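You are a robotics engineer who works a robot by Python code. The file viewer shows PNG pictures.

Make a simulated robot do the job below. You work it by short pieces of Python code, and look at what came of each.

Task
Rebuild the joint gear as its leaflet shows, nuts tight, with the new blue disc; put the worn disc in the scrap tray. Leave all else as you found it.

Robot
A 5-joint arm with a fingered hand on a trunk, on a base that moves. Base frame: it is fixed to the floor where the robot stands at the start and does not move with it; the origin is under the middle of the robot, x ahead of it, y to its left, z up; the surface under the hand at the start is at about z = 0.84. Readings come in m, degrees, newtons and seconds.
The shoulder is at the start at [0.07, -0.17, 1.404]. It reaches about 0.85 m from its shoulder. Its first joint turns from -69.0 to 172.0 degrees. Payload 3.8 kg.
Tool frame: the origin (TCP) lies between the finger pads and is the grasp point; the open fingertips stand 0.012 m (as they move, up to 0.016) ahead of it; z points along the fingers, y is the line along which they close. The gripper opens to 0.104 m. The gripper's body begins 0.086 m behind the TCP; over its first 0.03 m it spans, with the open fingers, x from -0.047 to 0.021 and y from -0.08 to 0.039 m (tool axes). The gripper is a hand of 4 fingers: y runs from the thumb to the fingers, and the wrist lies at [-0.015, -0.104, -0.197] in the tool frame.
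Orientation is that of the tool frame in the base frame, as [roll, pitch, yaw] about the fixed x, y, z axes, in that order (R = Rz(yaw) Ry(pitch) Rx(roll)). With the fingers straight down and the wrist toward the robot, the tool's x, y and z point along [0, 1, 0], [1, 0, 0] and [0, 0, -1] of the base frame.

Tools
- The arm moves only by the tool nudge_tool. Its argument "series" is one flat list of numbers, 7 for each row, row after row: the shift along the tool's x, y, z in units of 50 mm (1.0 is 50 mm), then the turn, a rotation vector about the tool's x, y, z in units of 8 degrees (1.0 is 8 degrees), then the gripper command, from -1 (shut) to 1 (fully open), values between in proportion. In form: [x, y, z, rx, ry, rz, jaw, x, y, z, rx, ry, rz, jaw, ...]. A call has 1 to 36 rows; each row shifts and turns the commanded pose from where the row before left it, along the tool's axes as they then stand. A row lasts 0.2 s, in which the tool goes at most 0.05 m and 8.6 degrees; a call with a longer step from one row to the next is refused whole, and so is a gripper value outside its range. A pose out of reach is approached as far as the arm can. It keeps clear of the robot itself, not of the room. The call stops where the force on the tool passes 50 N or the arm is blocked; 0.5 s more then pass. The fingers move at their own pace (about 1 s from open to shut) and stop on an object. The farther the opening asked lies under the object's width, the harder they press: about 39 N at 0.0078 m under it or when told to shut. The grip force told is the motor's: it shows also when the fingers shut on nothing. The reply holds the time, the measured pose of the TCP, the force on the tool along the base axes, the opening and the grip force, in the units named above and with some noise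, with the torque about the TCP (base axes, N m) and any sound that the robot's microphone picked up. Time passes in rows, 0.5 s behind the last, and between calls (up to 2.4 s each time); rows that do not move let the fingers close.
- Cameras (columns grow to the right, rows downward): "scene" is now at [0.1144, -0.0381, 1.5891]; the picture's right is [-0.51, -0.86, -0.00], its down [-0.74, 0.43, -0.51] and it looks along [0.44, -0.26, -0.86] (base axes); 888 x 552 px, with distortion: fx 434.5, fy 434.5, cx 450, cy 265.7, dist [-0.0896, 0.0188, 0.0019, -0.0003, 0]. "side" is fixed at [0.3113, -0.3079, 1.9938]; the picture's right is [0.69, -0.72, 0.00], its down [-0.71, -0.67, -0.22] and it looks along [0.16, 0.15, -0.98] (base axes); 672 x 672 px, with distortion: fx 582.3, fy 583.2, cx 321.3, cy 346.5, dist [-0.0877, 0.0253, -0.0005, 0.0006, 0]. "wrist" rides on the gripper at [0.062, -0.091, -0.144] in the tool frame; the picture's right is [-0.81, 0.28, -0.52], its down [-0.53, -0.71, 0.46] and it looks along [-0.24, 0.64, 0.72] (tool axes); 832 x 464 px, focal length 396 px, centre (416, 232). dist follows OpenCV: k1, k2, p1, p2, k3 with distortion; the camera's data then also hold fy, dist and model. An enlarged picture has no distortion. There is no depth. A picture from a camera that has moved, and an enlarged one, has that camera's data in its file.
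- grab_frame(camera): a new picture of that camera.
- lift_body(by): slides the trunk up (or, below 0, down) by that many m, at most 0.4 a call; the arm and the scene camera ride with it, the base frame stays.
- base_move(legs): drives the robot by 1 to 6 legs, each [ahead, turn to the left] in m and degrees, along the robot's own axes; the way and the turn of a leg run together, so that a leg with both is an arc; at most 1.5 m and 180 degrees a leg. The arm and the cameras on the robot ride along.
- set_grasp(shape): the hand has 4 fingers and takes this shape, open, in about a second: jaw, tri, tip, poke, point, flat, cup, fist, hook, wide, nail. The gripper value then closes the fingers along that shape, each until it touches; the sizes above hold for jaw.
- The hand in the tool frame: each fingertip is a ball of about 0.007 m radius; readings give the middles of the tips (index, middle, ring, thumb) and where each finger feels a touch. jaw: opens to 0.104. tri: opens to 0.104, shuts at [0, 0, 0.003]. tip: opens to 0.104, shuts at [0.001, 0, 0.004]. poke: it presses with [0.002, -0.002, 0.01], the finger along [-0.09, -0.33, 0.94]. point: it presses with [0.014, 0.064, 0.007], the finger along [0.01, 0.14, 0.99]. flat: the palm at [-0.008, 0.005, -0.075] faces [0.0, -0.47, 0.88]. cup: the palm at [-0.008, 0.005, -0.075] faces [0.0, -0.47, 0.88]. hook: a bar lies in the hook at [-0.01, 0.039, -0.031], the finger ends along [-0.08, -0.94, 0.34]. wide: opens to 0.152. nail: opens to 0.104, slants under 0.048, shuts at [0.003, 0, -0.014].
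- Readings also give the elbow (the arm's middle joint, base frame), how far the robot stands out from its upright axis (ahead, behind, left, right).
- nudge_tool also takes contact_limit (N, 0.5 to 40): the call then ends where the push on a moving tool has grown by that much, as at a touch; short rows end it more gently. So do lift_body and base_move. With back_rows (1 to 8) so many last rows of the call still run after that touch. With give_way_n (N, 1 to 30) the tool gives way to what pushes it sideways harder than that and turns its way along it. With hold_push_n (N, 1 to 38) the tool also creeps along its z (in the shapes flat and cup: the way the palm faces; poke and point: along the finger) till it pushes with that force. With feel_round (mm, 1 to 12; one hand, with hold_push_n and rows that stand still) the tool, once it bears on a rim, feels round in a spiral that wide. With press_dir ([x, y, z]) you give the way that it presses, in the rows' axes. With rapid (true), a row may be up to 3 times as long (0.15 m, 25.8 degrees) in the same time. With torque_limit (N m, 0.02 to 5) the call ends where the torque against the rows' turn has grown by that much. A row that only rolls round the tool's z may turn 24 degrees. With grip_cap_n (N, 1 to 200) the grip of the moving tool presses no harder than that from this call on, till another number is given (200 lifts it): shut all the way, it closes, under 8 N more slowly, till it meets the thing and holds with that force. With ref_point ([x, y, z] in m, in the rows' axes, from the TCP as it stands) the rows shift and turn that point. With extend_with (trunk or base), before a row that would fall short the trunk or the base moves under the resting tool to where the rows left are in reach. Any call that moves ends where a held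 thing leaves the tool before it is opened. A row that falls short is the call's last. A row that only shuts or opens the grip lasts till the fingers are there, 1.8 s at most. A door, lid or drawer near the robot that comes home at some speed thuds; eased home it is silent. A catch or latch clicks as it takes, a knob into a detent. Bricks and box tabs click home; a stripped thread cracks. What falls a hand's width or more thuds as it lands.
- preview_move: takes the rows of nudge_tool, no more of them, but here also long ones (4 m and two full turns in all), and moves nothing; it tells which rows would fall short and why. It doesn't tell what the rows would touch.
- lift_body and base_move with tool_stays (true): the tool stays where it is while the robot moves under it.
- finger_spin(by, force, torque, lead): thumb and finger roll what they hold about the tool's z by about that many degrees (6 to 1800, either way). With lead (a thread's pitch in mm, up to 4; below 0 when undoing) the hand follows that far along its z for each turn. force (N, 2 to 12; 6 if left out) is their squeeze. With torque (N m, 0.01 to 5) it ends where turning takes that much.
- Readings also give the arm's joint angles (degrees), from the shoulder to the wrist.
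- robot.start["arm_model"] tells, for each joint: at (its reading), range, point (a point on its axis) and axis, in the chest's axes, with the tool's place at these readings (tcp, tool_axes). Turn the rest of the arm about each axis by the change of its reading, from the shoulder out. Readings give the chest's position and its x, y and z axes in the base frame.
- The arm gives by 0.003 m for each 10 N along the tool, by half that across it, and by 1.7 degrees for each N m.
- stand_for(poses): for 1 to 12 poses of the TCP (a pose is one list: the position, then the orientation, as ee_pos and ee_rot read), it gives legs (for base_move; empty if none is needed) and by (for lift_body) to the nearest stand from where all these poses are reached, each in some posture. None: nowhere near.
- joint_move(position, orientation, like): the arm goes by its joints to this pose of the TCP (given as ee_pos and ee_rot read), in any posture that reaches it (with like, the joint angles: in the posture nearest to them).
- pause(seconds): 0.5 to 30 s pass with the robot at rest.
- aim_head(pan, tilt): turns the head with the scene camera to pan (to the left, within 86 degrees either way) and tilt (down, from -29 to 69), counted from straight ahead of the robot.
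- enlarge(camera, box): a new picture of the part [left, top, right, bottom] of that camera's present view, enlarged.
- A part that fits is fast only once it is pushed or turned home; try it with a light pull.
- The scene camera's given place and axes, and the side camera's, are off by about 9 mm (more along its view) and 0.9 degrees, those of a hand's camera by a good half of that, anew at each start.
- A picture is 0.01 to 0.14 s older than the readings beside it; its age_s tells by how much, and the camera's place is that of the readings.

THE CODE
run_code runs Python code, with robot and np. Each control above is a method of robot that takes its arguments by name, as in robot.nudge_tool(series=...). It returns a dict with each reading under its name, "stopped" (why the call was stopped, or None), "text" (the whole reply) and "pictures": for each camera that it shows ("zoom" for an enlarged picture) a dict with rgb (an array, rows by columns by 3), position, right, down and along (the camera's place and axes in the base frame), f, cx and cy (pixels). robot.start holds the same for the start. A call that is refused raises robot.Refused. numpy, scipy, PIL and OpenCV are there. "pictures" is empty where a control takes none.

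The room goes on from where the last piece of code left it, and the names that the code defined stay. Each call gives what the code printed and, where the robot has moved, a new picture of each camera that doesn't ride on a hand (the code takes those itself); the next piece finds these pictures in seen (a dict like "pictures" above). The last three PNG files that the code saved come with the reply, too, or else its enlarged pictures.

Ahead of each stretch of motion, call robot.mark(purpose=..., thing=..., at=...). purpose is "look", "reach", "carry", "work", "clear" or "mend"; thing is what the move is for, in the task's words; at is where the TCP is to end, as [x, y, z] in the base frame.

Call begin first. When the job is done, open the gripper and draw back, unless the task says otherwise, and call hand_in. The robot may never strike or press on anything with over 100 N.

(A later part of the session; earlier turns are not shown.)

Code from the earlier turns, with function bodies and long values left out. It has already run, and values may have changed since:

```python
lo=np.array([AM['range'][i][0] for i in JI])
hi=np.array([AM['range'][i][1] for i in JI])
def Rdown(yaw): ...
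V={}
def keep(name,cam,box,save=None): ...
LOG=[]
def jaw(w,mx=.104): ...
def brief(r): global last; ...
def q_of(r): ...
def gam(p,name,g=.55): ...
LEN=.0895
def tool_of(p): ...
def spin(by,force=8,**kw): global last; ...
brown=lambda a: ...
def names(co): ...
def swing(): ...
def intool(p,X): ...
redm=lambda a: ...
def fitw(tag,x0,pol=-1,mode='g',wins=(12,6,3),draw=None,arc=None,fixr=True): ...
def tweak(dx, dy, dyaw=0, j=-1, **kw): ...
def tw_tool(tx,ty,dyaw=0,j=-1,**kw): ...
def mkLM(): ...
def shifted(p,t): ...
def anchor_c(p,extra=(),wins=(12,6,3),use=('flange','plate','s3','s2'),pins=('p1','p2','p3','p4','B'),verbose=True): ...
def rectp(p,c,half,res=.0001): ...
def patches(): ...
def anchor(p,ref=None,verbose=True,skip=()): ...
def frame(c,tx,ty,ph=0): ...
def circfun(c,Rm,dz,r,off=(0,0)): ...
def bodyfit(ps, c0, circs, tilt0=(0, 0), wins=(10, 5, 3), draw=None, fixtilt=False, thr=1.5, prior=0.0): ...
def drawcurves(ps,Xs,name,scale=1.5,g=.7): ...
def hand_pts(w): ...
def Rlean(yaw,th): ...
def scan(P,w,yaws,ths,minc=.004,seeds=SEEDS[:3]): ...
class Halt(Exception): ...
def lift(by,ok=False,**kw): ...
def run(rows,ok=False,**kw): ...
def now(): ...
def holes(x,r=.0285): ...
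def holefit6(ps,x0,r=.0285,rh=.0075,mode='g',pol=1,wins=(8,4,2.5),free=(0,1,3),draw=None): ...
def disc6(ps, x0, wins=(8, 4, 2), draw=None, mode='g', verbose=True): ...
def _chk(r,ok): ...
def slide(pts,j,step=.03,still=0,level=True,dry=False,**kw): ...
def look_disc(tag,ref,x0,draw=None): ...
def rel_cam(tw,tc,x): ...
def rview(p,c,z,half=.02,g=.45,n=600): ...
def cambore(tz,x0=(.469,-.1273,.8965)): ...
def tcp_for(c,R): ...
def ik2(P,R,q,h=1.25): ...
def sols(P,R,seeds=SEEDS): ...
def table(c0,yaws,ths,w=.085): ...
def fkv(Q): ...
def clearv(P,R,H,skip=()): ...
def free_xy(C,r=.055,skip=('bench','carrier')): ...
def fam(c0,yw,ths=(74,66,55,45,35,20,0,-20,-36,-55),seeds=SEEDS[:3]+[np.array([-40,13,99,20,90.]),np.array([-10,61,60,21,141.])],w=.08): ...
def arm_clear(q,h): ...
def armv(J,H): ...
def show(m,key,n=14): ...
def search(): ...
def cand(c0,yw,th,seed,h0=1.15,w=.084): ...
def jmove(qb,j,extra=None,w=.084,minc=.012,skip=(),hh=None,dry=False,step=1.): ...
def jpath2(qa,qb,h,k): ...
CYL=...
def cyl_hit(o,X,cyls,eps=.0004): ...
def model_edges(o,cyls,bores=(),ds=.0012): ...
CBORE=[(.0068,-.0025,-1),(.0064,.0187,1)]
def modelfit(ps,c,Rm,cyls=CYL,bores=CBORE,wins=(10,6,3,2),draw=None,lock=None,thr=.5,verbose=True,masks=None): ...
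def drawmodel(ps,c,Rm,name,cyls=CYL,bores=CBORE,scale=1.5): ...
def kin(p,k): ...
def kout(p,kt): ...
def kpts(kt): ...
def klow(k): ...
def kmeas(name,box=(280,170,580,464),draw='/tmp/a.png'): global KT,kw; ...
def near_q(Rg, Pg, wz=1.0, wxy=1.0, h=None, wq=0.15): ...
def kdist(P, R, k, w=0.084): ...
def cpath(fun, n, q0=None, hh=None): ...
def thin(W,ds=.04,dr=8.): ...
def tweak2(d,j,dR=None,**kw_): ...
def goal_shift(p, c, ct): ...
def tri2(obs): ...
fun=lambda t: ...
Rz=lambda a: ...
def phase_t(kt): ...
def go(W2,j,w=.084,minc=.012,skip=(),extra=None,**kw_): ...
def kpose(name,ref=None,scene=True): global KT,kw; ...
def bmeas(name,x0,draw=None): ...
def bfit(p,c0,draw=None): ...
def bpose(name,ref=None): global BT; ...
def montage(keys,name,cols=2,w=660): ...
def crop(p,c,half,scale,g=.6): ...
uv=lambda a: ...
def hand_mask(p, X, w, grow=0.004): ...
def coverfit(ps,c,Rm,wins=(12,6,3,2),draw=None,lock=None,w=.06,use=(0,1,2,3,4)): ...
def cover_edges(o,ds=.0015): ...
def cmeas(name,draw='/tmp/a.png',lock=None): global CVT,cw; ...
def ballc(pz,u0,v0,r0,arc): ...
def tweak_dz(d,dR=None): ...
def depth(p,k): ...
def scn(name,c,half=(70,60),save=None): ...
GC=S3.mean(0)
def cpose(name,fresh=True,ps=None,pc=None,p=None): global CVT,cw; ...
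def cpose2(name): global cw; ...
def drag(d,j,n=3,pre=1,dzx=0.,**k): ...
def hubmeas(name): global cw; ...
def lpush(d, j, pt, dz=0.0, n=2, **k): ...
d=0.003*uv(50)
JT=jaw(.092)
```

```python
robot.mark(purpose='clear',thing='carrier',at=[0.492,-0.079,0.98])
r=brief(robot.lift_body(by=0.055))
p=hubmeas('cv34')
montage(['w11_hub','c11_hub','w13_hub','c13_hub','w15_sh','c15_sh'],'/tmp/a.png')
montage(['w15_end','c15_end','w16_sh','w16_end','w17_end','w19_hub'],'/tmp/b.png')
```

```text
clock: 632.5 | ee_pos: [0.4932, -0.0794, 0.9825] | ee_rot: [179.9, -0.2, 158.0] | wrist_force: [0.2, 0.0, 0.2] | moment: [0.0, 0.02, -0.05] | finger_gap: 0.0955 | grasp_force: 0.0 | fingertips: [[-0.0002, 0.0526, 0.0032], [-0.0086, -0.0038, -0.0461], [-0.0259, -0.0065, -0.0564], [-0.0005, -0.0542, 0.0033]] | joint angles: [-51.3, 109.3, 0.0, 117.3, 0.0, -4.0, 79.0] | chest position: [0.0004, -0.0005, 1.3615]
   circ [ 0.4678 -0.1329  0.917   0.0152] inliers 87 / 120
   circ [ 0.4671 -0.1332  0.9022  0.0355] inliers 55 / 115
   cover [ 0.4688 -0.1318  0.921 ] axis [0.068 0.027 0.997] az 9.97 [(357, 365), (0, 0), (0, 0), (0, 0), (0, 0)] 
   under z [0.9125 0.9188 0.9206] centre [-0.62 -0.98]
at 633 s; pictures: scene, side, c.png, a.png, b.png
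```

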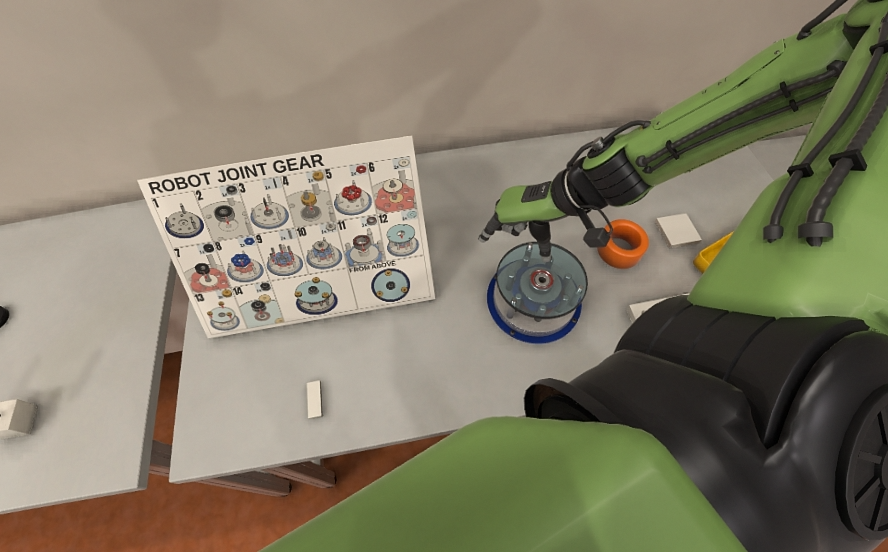

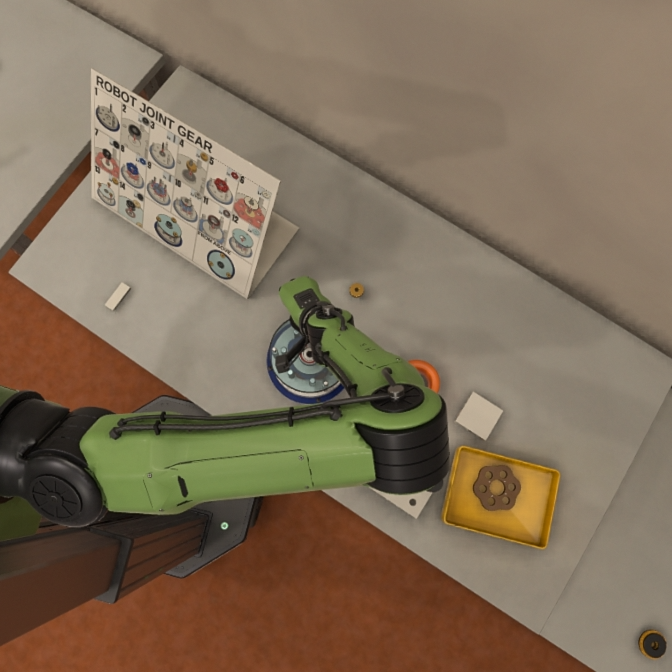

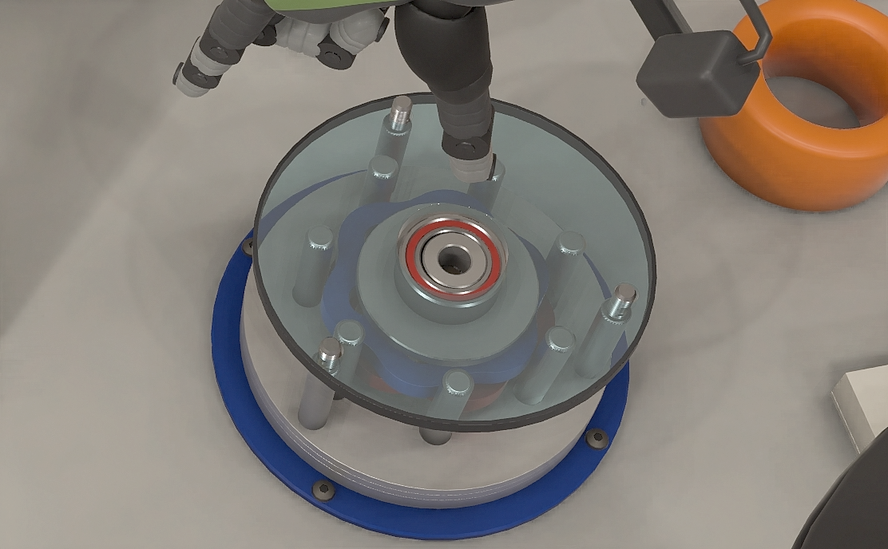

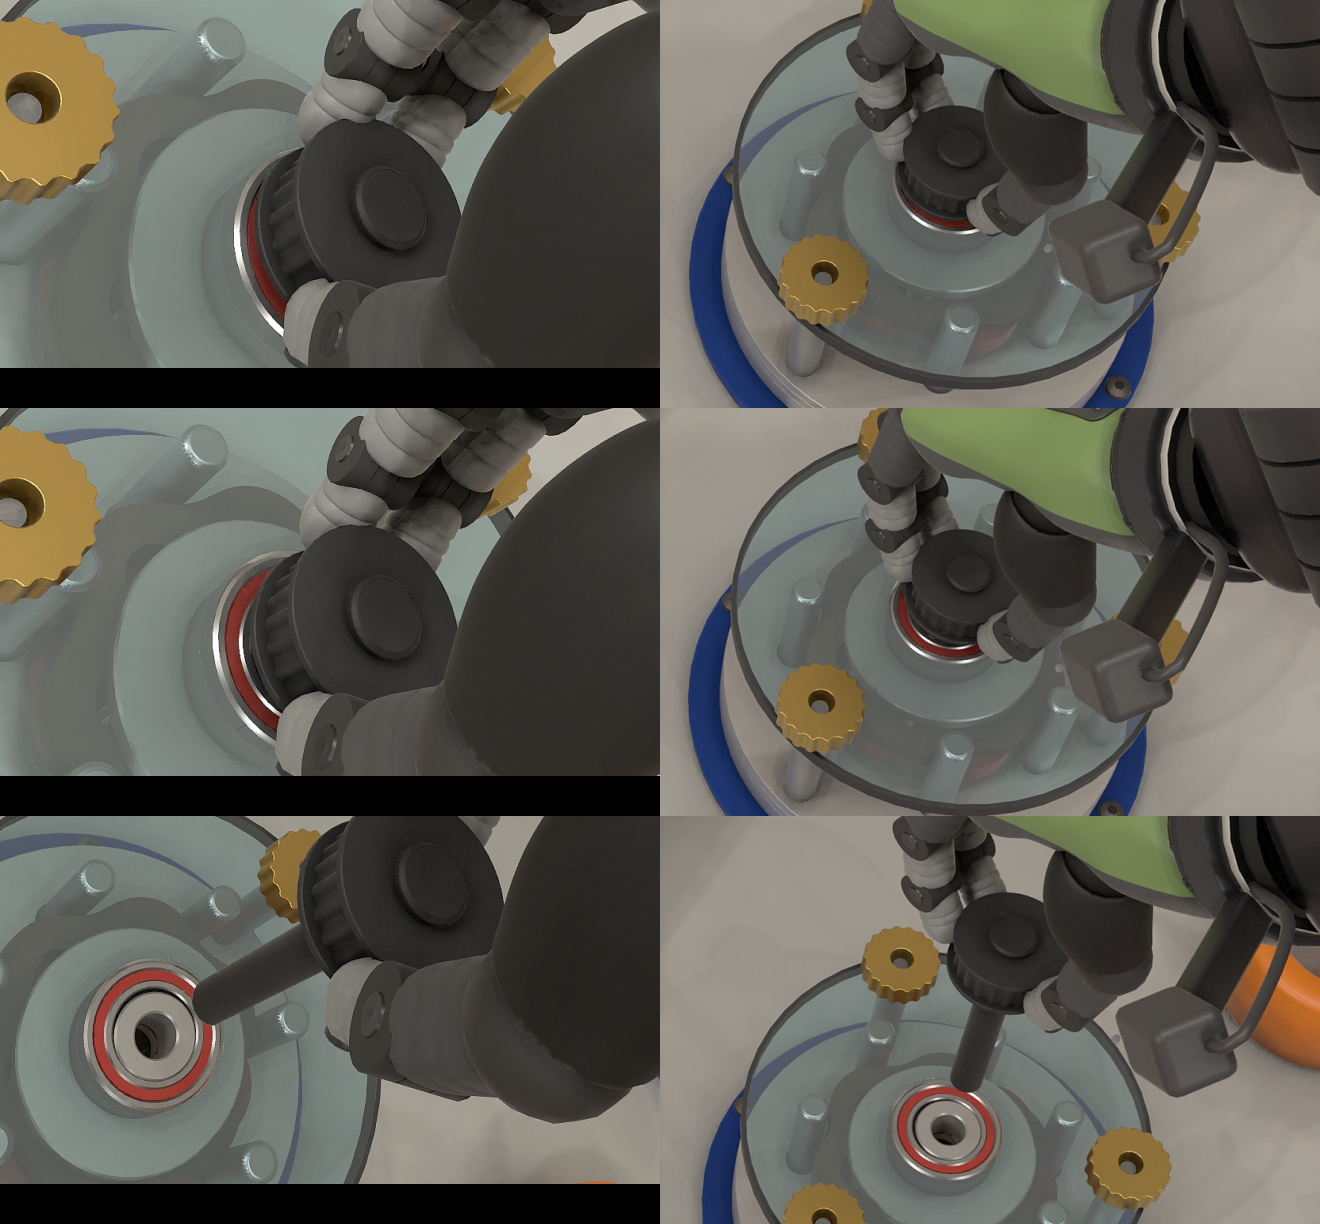

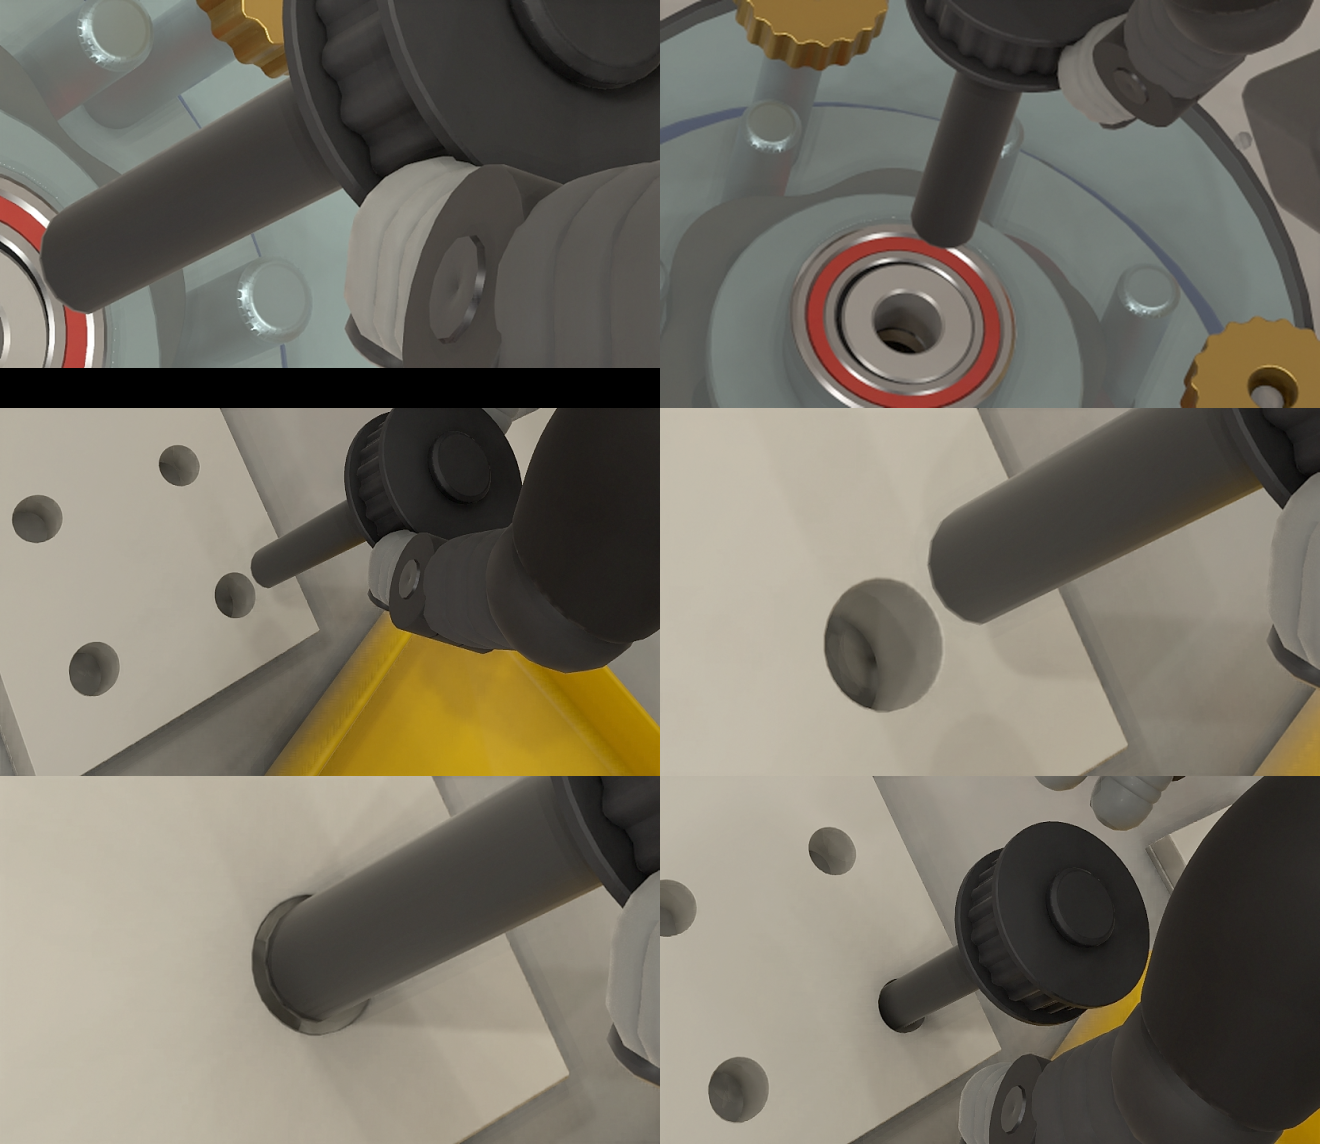

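```python
from PIL import Image
a=robot.grab_frame(camera='scene')['pictures']['scene'];b=robot.grab_frame(camera='side')['pictures']['side']
Image.fromarray(a['rgb']).save('/tmp/a.png');Image.fromarray(b['rgb']).save('/tmp/b.png')
```

```text
at 633 s; pictures: a.png, b.png
```

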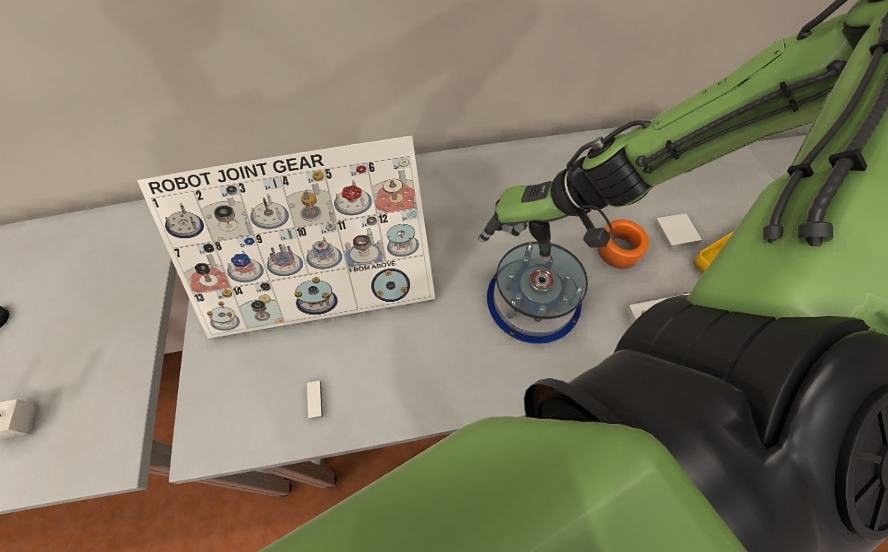

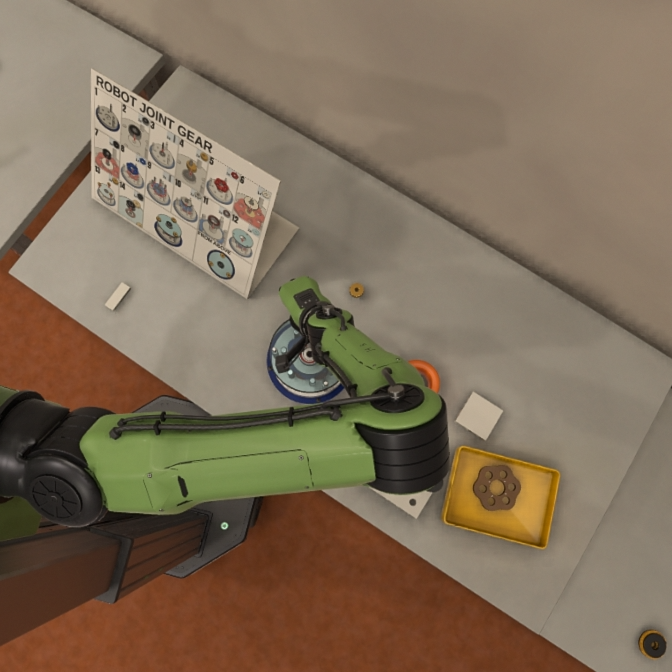

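```python
p=keep('lf2','scene',(135,130,445,345));gam(p,'/tmp/a.png',1.)
gam(scn('k0c',[*GC,.9],(75,62)),'/tmp/b.png',.7)
gam(scn('k0z',[*GC,.918],(26,20)),'/tmp/c.png',.7)
import inspect
```

```text
at 633 s; pictures: a.png, b.png, c.png
```

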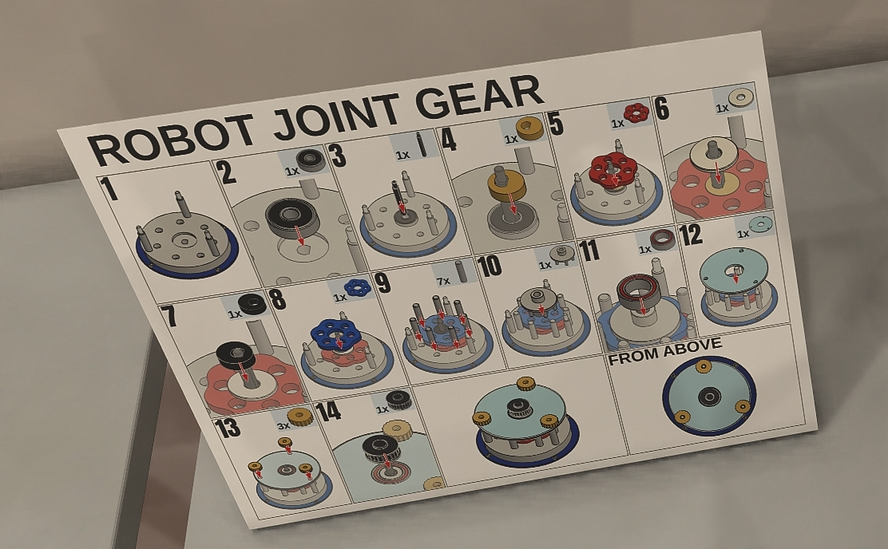

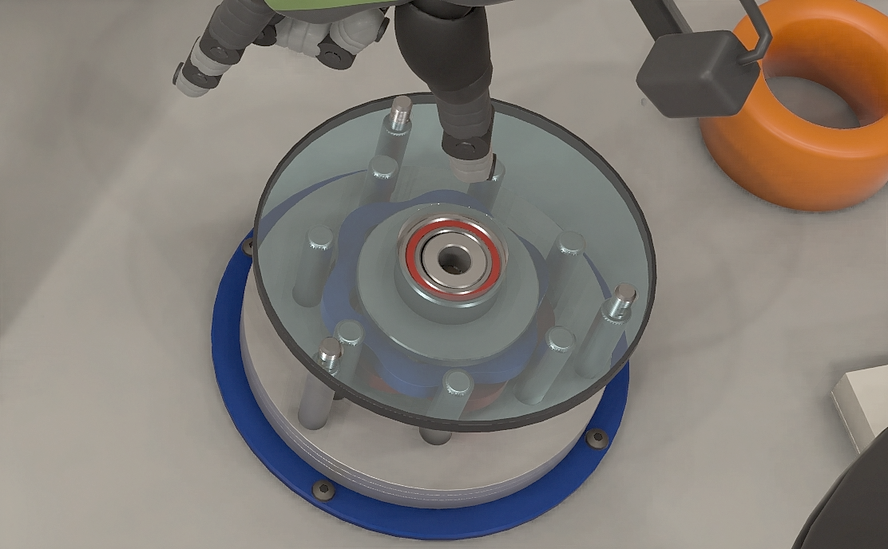

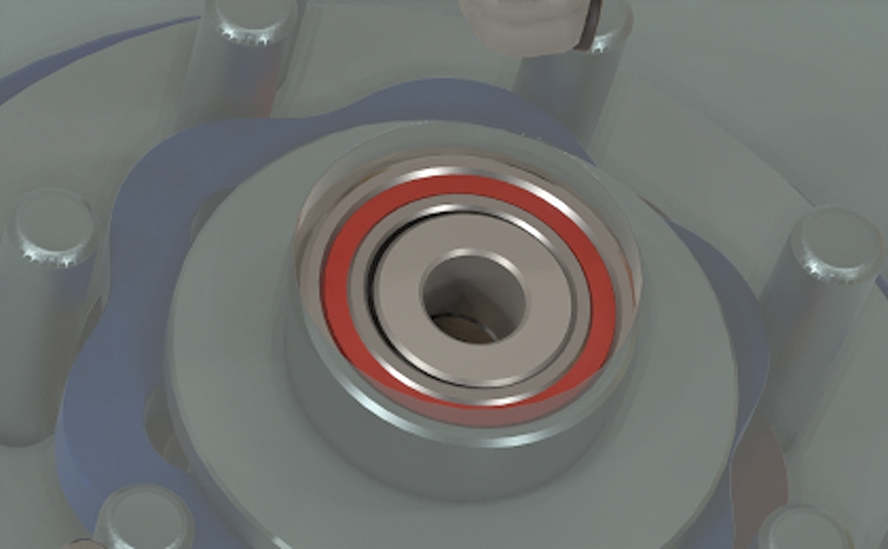

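```python
for i,r in enumerate(LOG):
    if 'ee_pos' in r and 95<r['clock']<260:
        try: print(i,round(r['clock']),np.round(r['ee_pos'],4),np.round(r['ee_rot'],1),np.round(q_of(r),1),round(r['chest position'][2],3),r.get('finger_gap'),r.get('stopped'))
        except Exception as e: print(i,e)
print([k for k in V if k[:3] in('w13','w14','w15','w16','w17','w18','w19','w20','c15','c16','c17','c18','c19','w12','w21','w22')])
```

```text
40 112 [ 0.4453 -0.1953  0.9358] [179.9   0.1 120.4] [-53.   70.4 114.3 -24.1  70. ] 1.422 0.0345 None
41 112 [ 0.445  -0.1926  0.9387] [179.9   0.1 120.4] [-53.   70.5 114.4 -24.2  70.1] 1.426 0.0333 None
42 137 [ 0.4451 -0.1928  0.9384] [179.9   0.1 120.4] [-53.   70.5 114.3 -24.2  70.2] 1.426 0.0352 None
43 138 [ 0.4452 -0.1925  0.9386] [179.9   0.1 120.4] [-53.   70.5 114.3 -24.2  70.2] 1.426 0.0234 None
44 139 [ 0.4449 -0.1939  0.9415] [179.9   0.1 120.4] [-53.   70.5 114.3 -24.2  70.1] 1.428 0.0232 None
45 140 [ 0.4449 -0.193   0.9812] [-179.9    0.1  120.4] [-53.1  70.9 114.5 -24.3  70.6] 1.467 0.0232 None
46 142 [ 0.4067 -0.3678  0.911 ] [179.7  -0.1 129.8] [-56.3  62.3  76.4  20.3  54.2] 1.469 0.0232 None
47 143 [ 0.408  -0.3665  0.8817] [179.9  -0.1 129.8] [-56.3  62.5  76.6  20.2  54.5] 1.438 0.0232 None
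48 144 [ 0.4089 -0.3672  0.8745] [179.9  -0.1 129.8] [-56.3  62.5  76.5  20.3  54.5] 1.43 0.0236 the force on the tool changed by as much as was asked; the commanded pose is now the measured one
49 146 [ 0.4087 -0.367   0.8745] [179.9  -0.1 129.8] [-56.3  62.5  76.5  20.3  54.5] 1.43 0.0416 None
50 147 [ 0.4069 -0.3669  0.91  ] [179.8  -0.1 129.7] [-56.3  62.4  76.5  20.2  54.3] 1.469 0.0415 None
51 151 [ 0.4244 -0.0815  1.0838] [-180.     0.1  135. ] [-53.   95.8 136.7 -37.9  83.7] 1.469 0.0425 None
52 153 [ 0.4244 -0.0803  0.9526] [-180.     0.1  135. ] [-53.   95.9 136.6 -37.7  83.8] 1.336 0.0425 None
53 154 [ 0.4241 -0.0798  0.9358] [-180.     0.1  135. ] [-53.   96.1 136.7 -37.8  84. ] 1.32 0.0425 None
54 180 [ 0.4241 -0.0802  0.9353] [-180.     0.1  135. ] [-53.   96.  136.6 -37.8  83.9] 1.32 0.0325 None
55 205 [ 0.4241 -0.0804  0.9351] [-180.     0.1  135. ] [-53.   96.  136.6 -37.8  83.8] 1.32 0.0355 None
56 206 [ 0.4262 -0.0807  0.9401] [-180.     0.1  135. ] [-53.   95.9 136.5 -37.6  83.8] 1.325 0.0342 None
57 231 [ 0.4263 -0.0809  0.9397] [-180.     0.1  135. ] [-53.   95.9 136.5 -37.6  83.8] 1.325 0.0313 None
58 232 [ 0.4264 -0.0807  0.9397] [-180.     0.1  135. ] [-53.   95.9 136.5 -37.6  83.7] 1.325 0.0268 None
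59 233 [ 0.4256 -0.0802  0.9512] [-180.    0.  135.] [-53.   95.8 136.6 -37.7  83.7] 1.336 0.0272 None
60 235 [ 0.4253 -0.0799  1.081 ] [-180.     0.1  135. ] [-53.   95.8 136.5 -37.7  83.7] 1.467 0.0272 None
61 238 [ 0.399  -0.3225  0.9084] [-179.9   -0.2  129.9] [-56.9  61.9  86.   10.8  53.9] 1.467 0.0263 None
62 239 [ 0.4    -0.323   0.8823] [-179.9   -0.1  129.9] [-56.9  61.8  86.   10.7  53.8] 1.44 0.0269 None
63 240 [ 0.4005 -0.3224  0.875 ] [-179.9   -0.1  129.9] [-56.8  61.7  86.   10.7  53.7] 1.433 0.025 the force on the tool changed by as much as was asked; the commanded pose is now the measured one
64 242 [ 0.4003 -0.3221  0.8754] [-179.9   -0.1  129.9] [-56.8  61.8  86.   10.7  53.8] 1.433 0.0414 None
65 243 [ 0.3992 -0.3221  0.9101] [-179.9   -0.1  129.9] [-56.8  61.7  86.1  10.6  53.8] 1.468 0.0414 None
66 246 [ 0.535  -0.1178  1.0749] [-180.     0.2  134.7] [-51.6 104.6 114.5 -15.6  92.8] 1.468 0.043 None
67 248 [ 0.5343 -0.1179  0.9513] [179.9   0.1 134.7] [-51.5 104.6 114.4 -15.5  92.8] 1.344 0.043 None
68 249 [ 0.5339 -0.1175  0.937 ] [179.9   0.2 135.2] [-51.5 104.5 114.4 -15.1  92.4] 1.33 0.043 None
['w12_z', 'w13_hub', 'w14_hub', 'w15_sh', 'c15_sh', 'w15_bore', 'w15_end', 'c15_end', 'w16_all', 'w16_sh', 'w16_gear', 'w16_rack', 'c16_gear', 'w16_end', 'w16_hub', 'w17_end', 'w18_hub', 'w19_hub', 'w20_nut', 'w20_all', 'w20_gear', 'w20_far', 'w20_near', 'w21_nut', 'w22_nut']
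at 633 s; pictures: none, as the robot has not moved
```

```python
for i,r in enumerate(LOG[:36]):
    if 'ee_pos' in r:
        try: print(i,round(r['clock']),np.round(r['ee_pos'],4),np.round(r['ee_rot'],1),np.round(q_of(r),1),round(r['chest position'][2],3),r.get('finger_gap'),str(r.get('stopped'))[:30])
        except Exception as e: print(i,e)
montage(['w15_sh','c15_sh','w16_all','w16_sh','w16_end','w19_hub'],'/tmp/a.png')
montage(['w12_z','w13_hub','w14_hub','w15_bore','w15_end','c15_end'],'/tmp/b.png')
montage(['w17_end','w18_hub','w20_all','w20_far','c0_gear','s0_gear'],'/tmp/c.png')
```

```text
0 2 [ 0.4884 -0.1015  1.0188] [-180.    0.  120.] [-53.  104.  129.3 -39.3 104. ] 1.403 0.1036 None
1 3 [ 0.4886 -0.1016  1.0189] [179.9   0.  120. ] [-53.  104.  129.3 -39.3 104. ] 1.403 0.1019 None
2 4 [ 0.4696 -0.1332  0.9867] [-180.    0.  120.] [-53.   90.  126.3 -36.3  90. ] 1.403 0.0547 None
3 5 [ 0.4691 -0.1323  0.9428] [-180.    -0.1  120. ] [-53.   90.2 126.6 -36.6  90.2] 1.36 0.0619 None
4 6 [ 0.4682 -0.1307  0.9469] [-180.    0.  120.] [-53.   90.1 127.  -36.9  90.1] 1.363 0.051 None
5 7 [ 0.4682 -0.1312  0.9345] [-180.    0.  120.] [-53.   90.3 127.  -36.9  90.3] 1.351 0.0512 None
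6 9 [ 0.4686 -0.1313  0.9342] [179.8   0.  120. ] [-52.8  89.7 126.9 -36.8  89.7] 1.351 0.0253 None
7 12 [ 0.4683 -0.1311  0.9738] [179.8   0.1 120. ] [-52.7  89.5 127.1 -37.1  89.5] 1.39 0.0242 None
8 14 [ 0.4697 -0.1295  0.958 ] [179.5   0.  120. ] [-52.5  89.4 127.1 -37.1  89.3] 1.372 0.0241 the force on the tool changed 
9 16 [ 0.4686 -0.1317  0.955 ] [179.6   0.  120. ] [-52.4  88.7 126.9 -36.9  88.6] 1.372 0.0276 None
10 18 [ 0.4677 -0.1312  0.932 ] [179.4  -0.2 120. ] [-52.4  88.4 126.8 -36.7  88.4] 1.35 0.027 None
11 19 [ 0.4672 -0.1316  0.9319] [179.7   0.  120.1] [-52.6  88.8 126.8 -36.7  88.7] 1.35 0.0457 None
12 20 [ 0.4672 -0.1298  0.9355] [179.7   0.1 120.1] [-52.6  89.4 127.2 -37.1  89.3] 1.35 0.046 None
13 22 [ 0.4676 -0.1301  0.9353] [179.7   0.1 120.1] [-52.6  89.3 127.1 -37.   89.3] 1.35 0.0276 None
14 23 [ 0.4693 -0.1303  0.9554] [179.8   0.  120. ] [-52.8  90.1 127.1 -37.2  90.1] 1.368 0.0272 None
15 23 [ 0.4684 -0.1307  0.9604] [179.8   0.  120. ] [-52.8  89.8 127.1 -37.1  89.7] 1.375 0.0272 None
16 25 [ 0.468  -0.1313  0.9376] [179.8   0.  120. ] [-52.8  89.9 127.1 -37.1  90. ] 1.355 0.0272 None
17 26 [ 0.4682 -0.1313  0.9374] [179.7   0.  120. ] [-52.7  89.7 127.1 -37.1  89.6] 1.355 0.0268 None
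18 28 [ 0.4699 -0.1277  0.9319] [179.3   0.1 119.8] [-52.3  90.1 127.8 -37.9  90.2] 1.342 0.0264 the force on the tool changed 
19 28 [ 0.47   -0.1276  0.9319] [179.3   0.1 119.9] [-52.3  90.1 127.7 -37.9  90.2] 1.342 0.0264 None
20 29 [ 0.4691 -0.1281  0.9328] [179.3   0.  120. ] [-52.4  89.6 127.4 -37.5  89.6] 1.346 0.0261 None
21 30 [ 0.469  -0.1288  0.9328] [180.    0.1 119.9] [-53.   91.  127.3 -37.3  91. ] 1.345 0.0261 None
22 31 [ 0.4701 -0.1296  0.9408] [180.    0.1 119.9] [-53.   90.4 127.1 -37.1  90.5] 1.356 0.0259 None
23 32 [ 0.4701 -0.1295  0.9408] [180.    0.1 119.9] [-53.   90.4 127.1 -37.1  90.5] 1.356 0.0259 None
24 33 [ 0.4666 -0.1302  0.9395] [179.9   0.  120.1] [-53.   89.9 127.2 -37.2  89.9] 1.356 0.0271 None
25 34 [ 0.4673 -0.1306  0.9346] [-179.9    0.   119.8] [-53.1  90.2 127.3 -37.4  90.2] 1.349 0.0279 None
26 35 [ 0.4673 -0.1309  0.9345] [-179.8    0.1  120.4] [-53.1  90.3 127.  -36.8  89.9] 1.35 0.0412 None
27 36 [ 0.4674 -0.131   0.9343] [-179.8    0.1  120.4] [-53.1  90.1 127.  -36.8  89.8] 1.35 0.0277 None
28 44 [ 0.467  -0.1298  1.0534] [-179.8    0.1  120.4] [-53.1  90.4 127.1 -36.9  90.1] 1.469 0.0294 None
29 48 [ 0.447  -0.4529  0.9691] [177.9   2.  139.9] [-56.2  69.9  56.   45.6  52.6] 1.47 0.0294 None
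30 48 [ 0.4471 -0.4548  0.9706] [178.    2.  139.9] [-56.3  70.   55.5  46.1  52.7] 1.47 0.0294 None
31 49 [ 0.4464 -0.4551  0.9476] [178.    2.1 139.9] [-56.3  70.   55.5  46.   52.6] 1.446 0.0294 None
32 51 [ 0.4468 -0.4549  0.9309] [177.9   1.9 139.9] [-56.2  70.   55.5  46.   52.6] 1.429 0.0295 the force on the tool changed 
33 53 [ 0.4475 -0.4551  0.931 ] [178.    2.1 139.9] [-56.2  70.   55.5  46.   52.7] 1.431 0.0611 None
34 54 [ 0.4458 -0.4545  0.9775] [178.1   2.  139.9] [-56.3  69.9  55.7  45.8  52.6] 1.477 0.0611 None
35 55 [ 0.4461 -0.4547  0.9778] [178.    2.1 139.9] [-56.2  69.9  55.6  45.8  52.6] 1.477 0.1009 None
at 633 s; pictures: a.png, b.png, c.png
```

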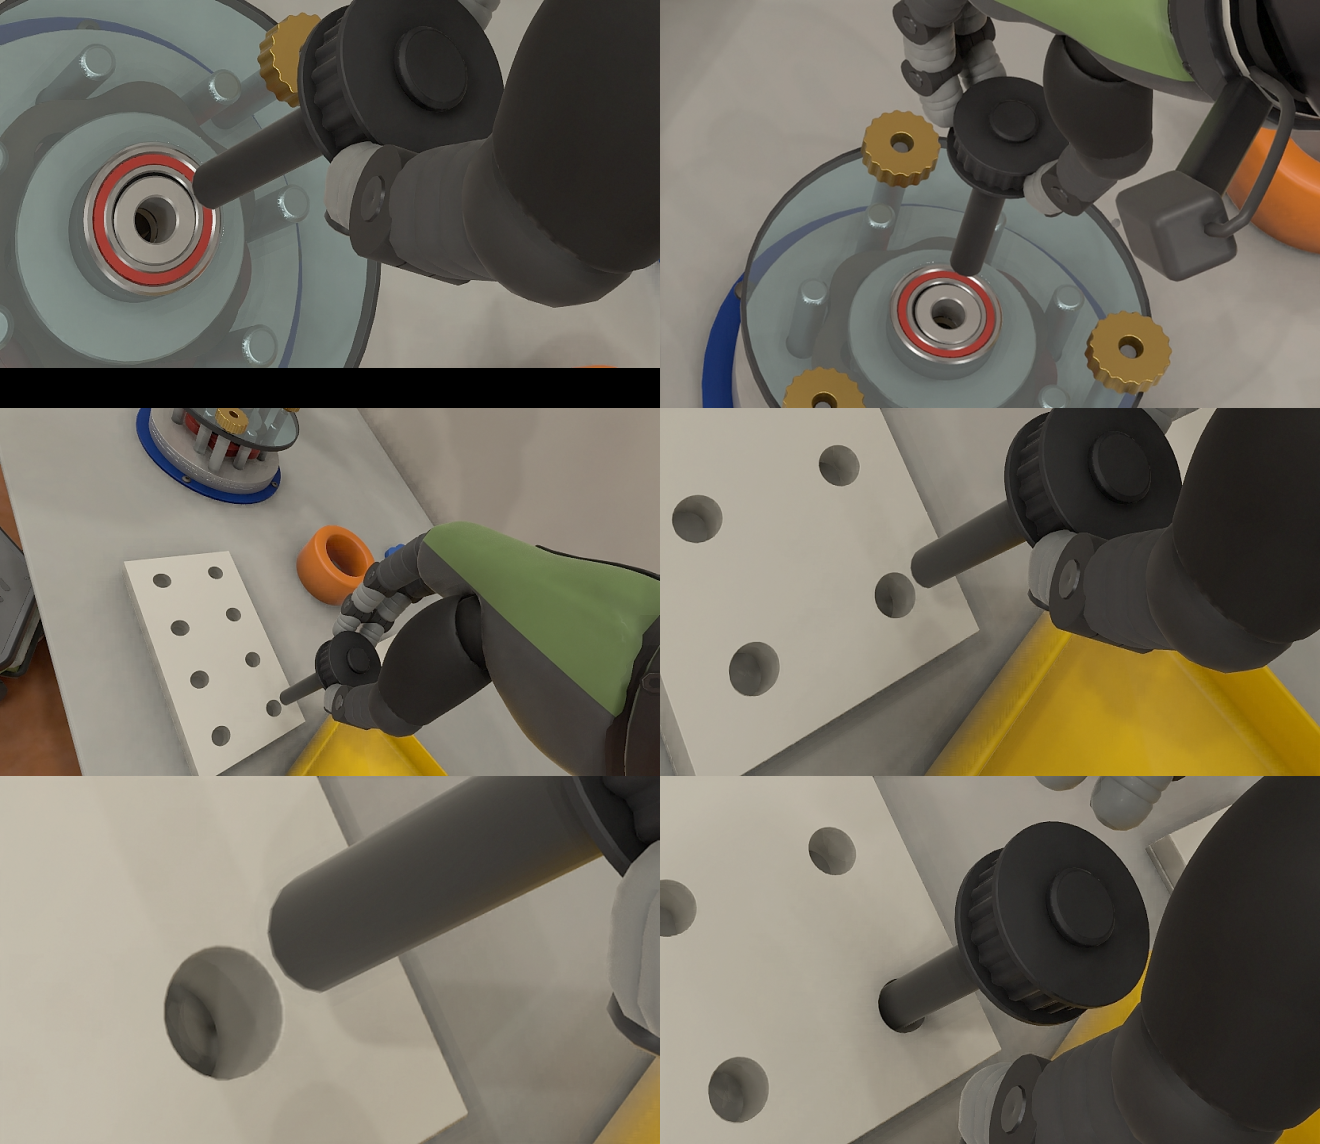

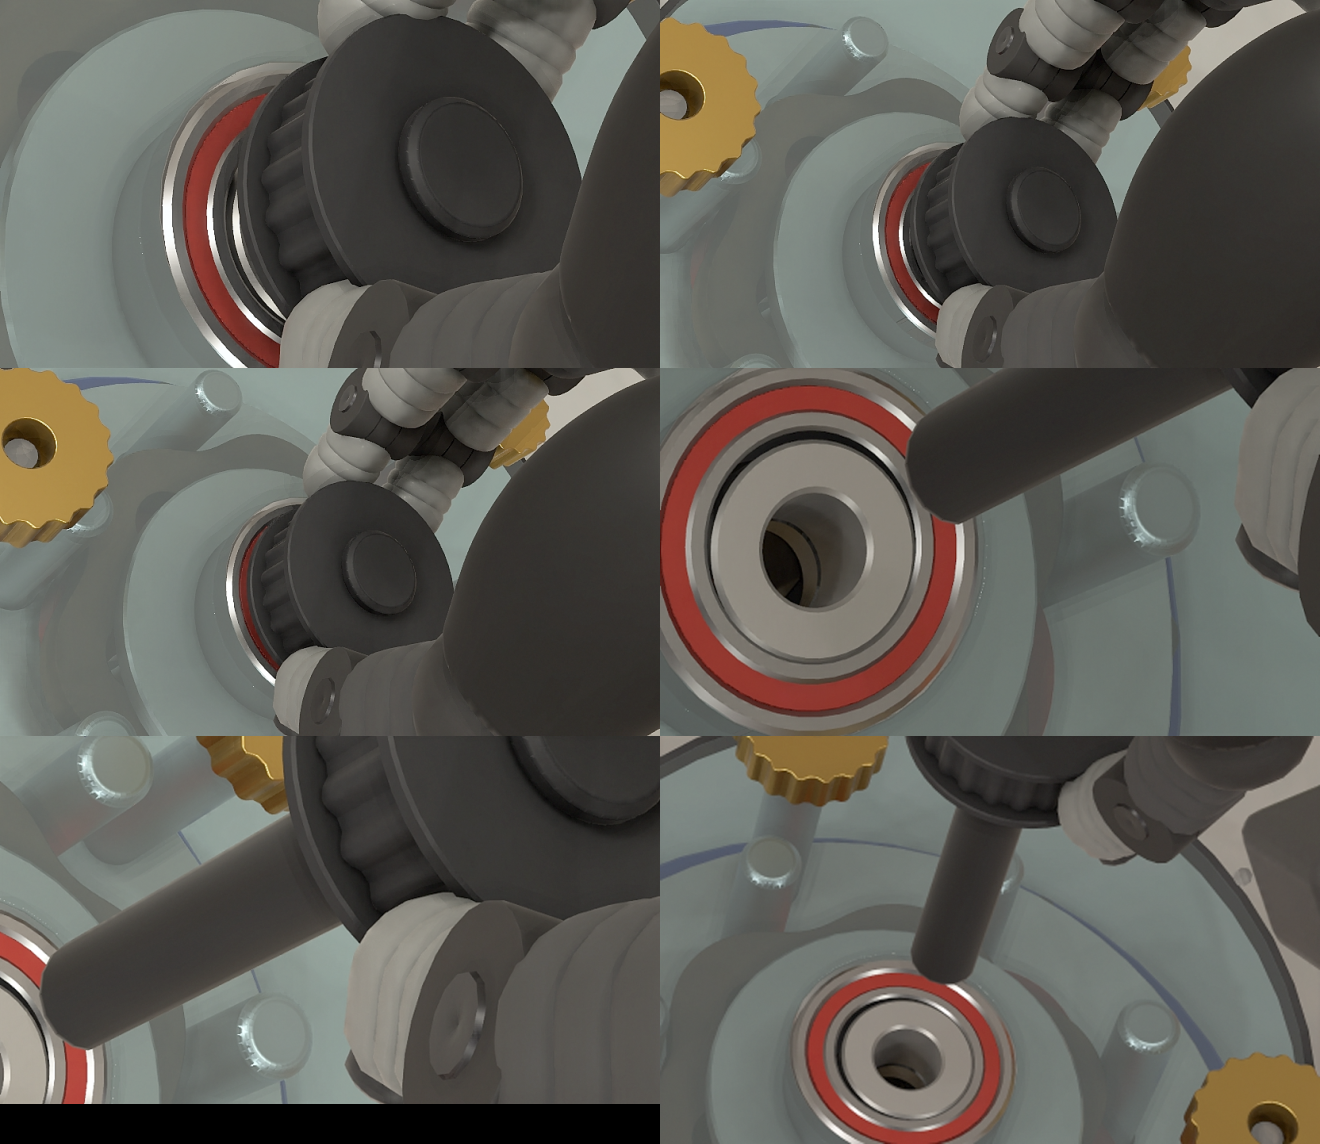

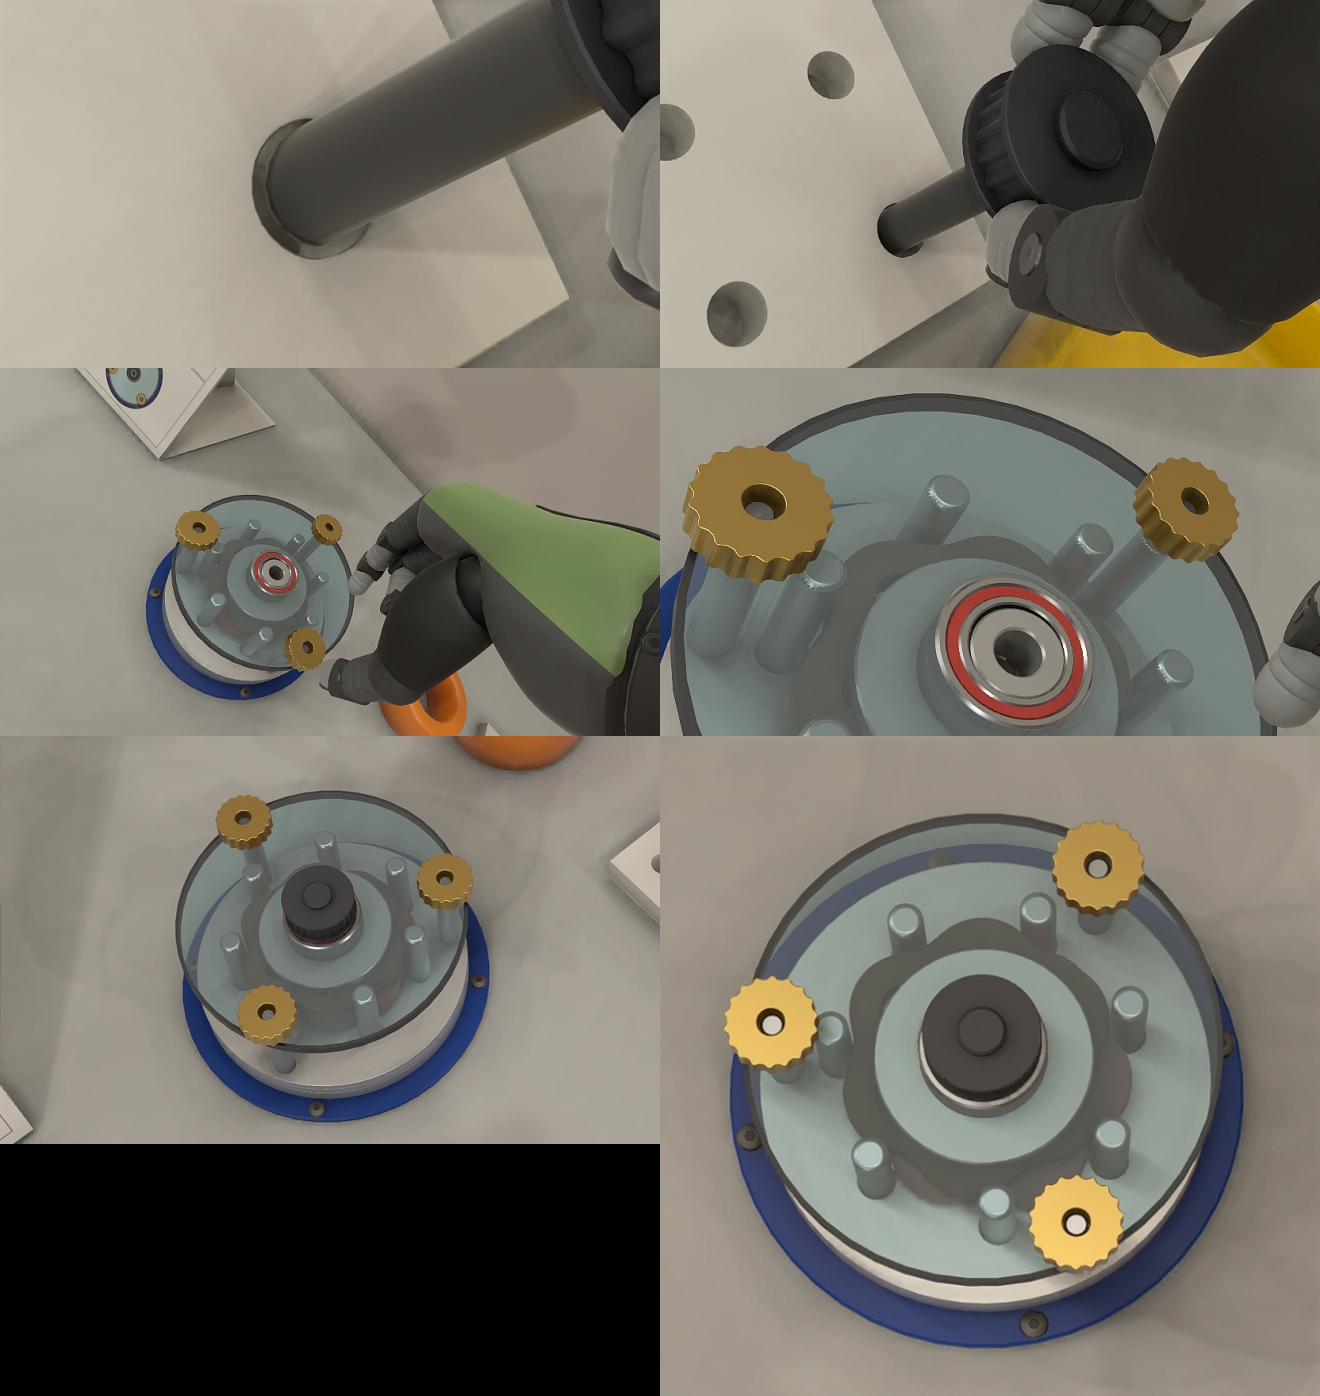

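```python
print(CYL,CBORE,LEN)
for yaw in (140,145,150,155):
    q,h,e=ik2(np.array([.4465,-.455,.932]),Rdown(yaw),np.array([-56.2,70,55.5,46,52.7]),1.43);print(yaw,q.round(1),round(h,4),round(e,2))
for yaw in (110,115,120,125,130,135):
    q,h,e=ik2(np.array([*GC,1.005]),Rdown(yaw),np.array([-53,90,127,-37,90]),1.43);print(yaw,q.round(1),round(h,4),round(e,2))
print(lo,hi)
```

```text
[((0, 0), 0.0358, -0.0025, 0.0025, 0.0005), ((0, 0), 0.012, 0.0025, 0.0187, 0.0006), ((np.float64(0.0284), np.float64(0.0)), 0.004, -0.025, -0.0025, 0.0012), ((np.float64(0.014200000000000004), np.float64(0.024595121467478057)), 0.004, -0.025, -0.0025, 0.0012), ((np.float64(-0.014199999999999994), np.float64(0.02459512146747806)), 0.004, -0.025, -0.0025, 0.0012), ((np.float64(-0.0284), np.float64(3.477996909578483e-18)), 0.004, -0.025, -0.0025, 0.0012), ((np.float64(-0.014200000000000013), np.float64(-0.02459512146747805)), 0.004, -0.025, -0.0025, 0.0012), ((np.float64(0.014200000000000004), np.float64(-0.024595121467478057)), 0.004, -0.025, -0.0025, 0.0012)] [(0.0068, -0.0025, -1), (0.0064, 0.0187, 1)] 0.0895
140 [-58.5  72.5  56.2  46.3  55.9] 1.4231 0.0
145 [-59.9  74.3  55.3  50.   53.4] 1.4128 0.0
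150 [-61.3  76.2  54.4  53.6  50.8] 1.4028 0.0
155 [-62.8  78.   53.6  57.1  48.1] 1.3929 0.0
110 [-53.9  94.1 131.  -47.  102.1] 1.4071 0.0
115 [-53.2  91.6 128.9 -41.9  95.7] 1.4143 0.0
120 [-53.   90.4 126.7 -36.7  90.4] 1.4206 0.0
125 [-53.1  90.  124.6 -31.6  86. ] 1.4258 0.0
130 [-53.4  90.3 122.6 -26.6  82.3] 1.4298 0.0
135 [-53.8  91.  120.7 -21.7  79. ] 1.4325 0.0
[ -66.  -23.    2. -115. -172.] [170. 147. 144. 115. 172.]
at 633 s; pictures: none, as the robot has not moved
```

```python
UCYL=[((0,0),.0074,0.,.003,.0006),((0,0),.0189,-.0014,0.,.0002),((0,0),.0160,-.0132,-.0014,.0),((0,0),.0189,-.0146,-.0132,.0002),((0,0),.0056,-.0865,-.0146,.0008)]
p=V['w19_hub'];k19=modelfit([p],[.4455,-.4545,.936],np.eye(3),cyls=UCYL,bores=(),wins=(20,12,6,3,2),lock=[0,0,0,0,0,1],draw='/tmp/a.png')
k15=modelfit([V['w15_sh'],V['c15_sh']],[.467,-.13,1.057],np.eye(3),cyls=UCYL,bores=(),wins=(20,12,6,3,2),lock=[0,0,0,0,0,1],draw='/tmp/b.png')
print(tool_of(V['w15_sh'])[0],tool_of(V['w19_hub'])[0])
```

```text
model [ 0.4459 -0.4551  0.9344] axis [-0.045 -0.015  0.999] psi 2.7 pin0 az -0.0 inl 161 / 180 tool [-0.0002  0.0005 -0.0051] axis_t [-0.011 -0.004 -1.   ]
   model [ 0.4685 -0.1312  1.0586] axis [ 0.074 -0.023  0.997] psi 4.5 pin0 az 0.1 inl 237 / 334 tool [-0.0018  0.001  -0.0057] axis_t [-0.057  0.05  -0.997]
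[ 0.4667 -0.1301  1.053 ] [ 0.4457 -0.4553  0.9293]
at 633 s; pictures: a.png, b.png
```

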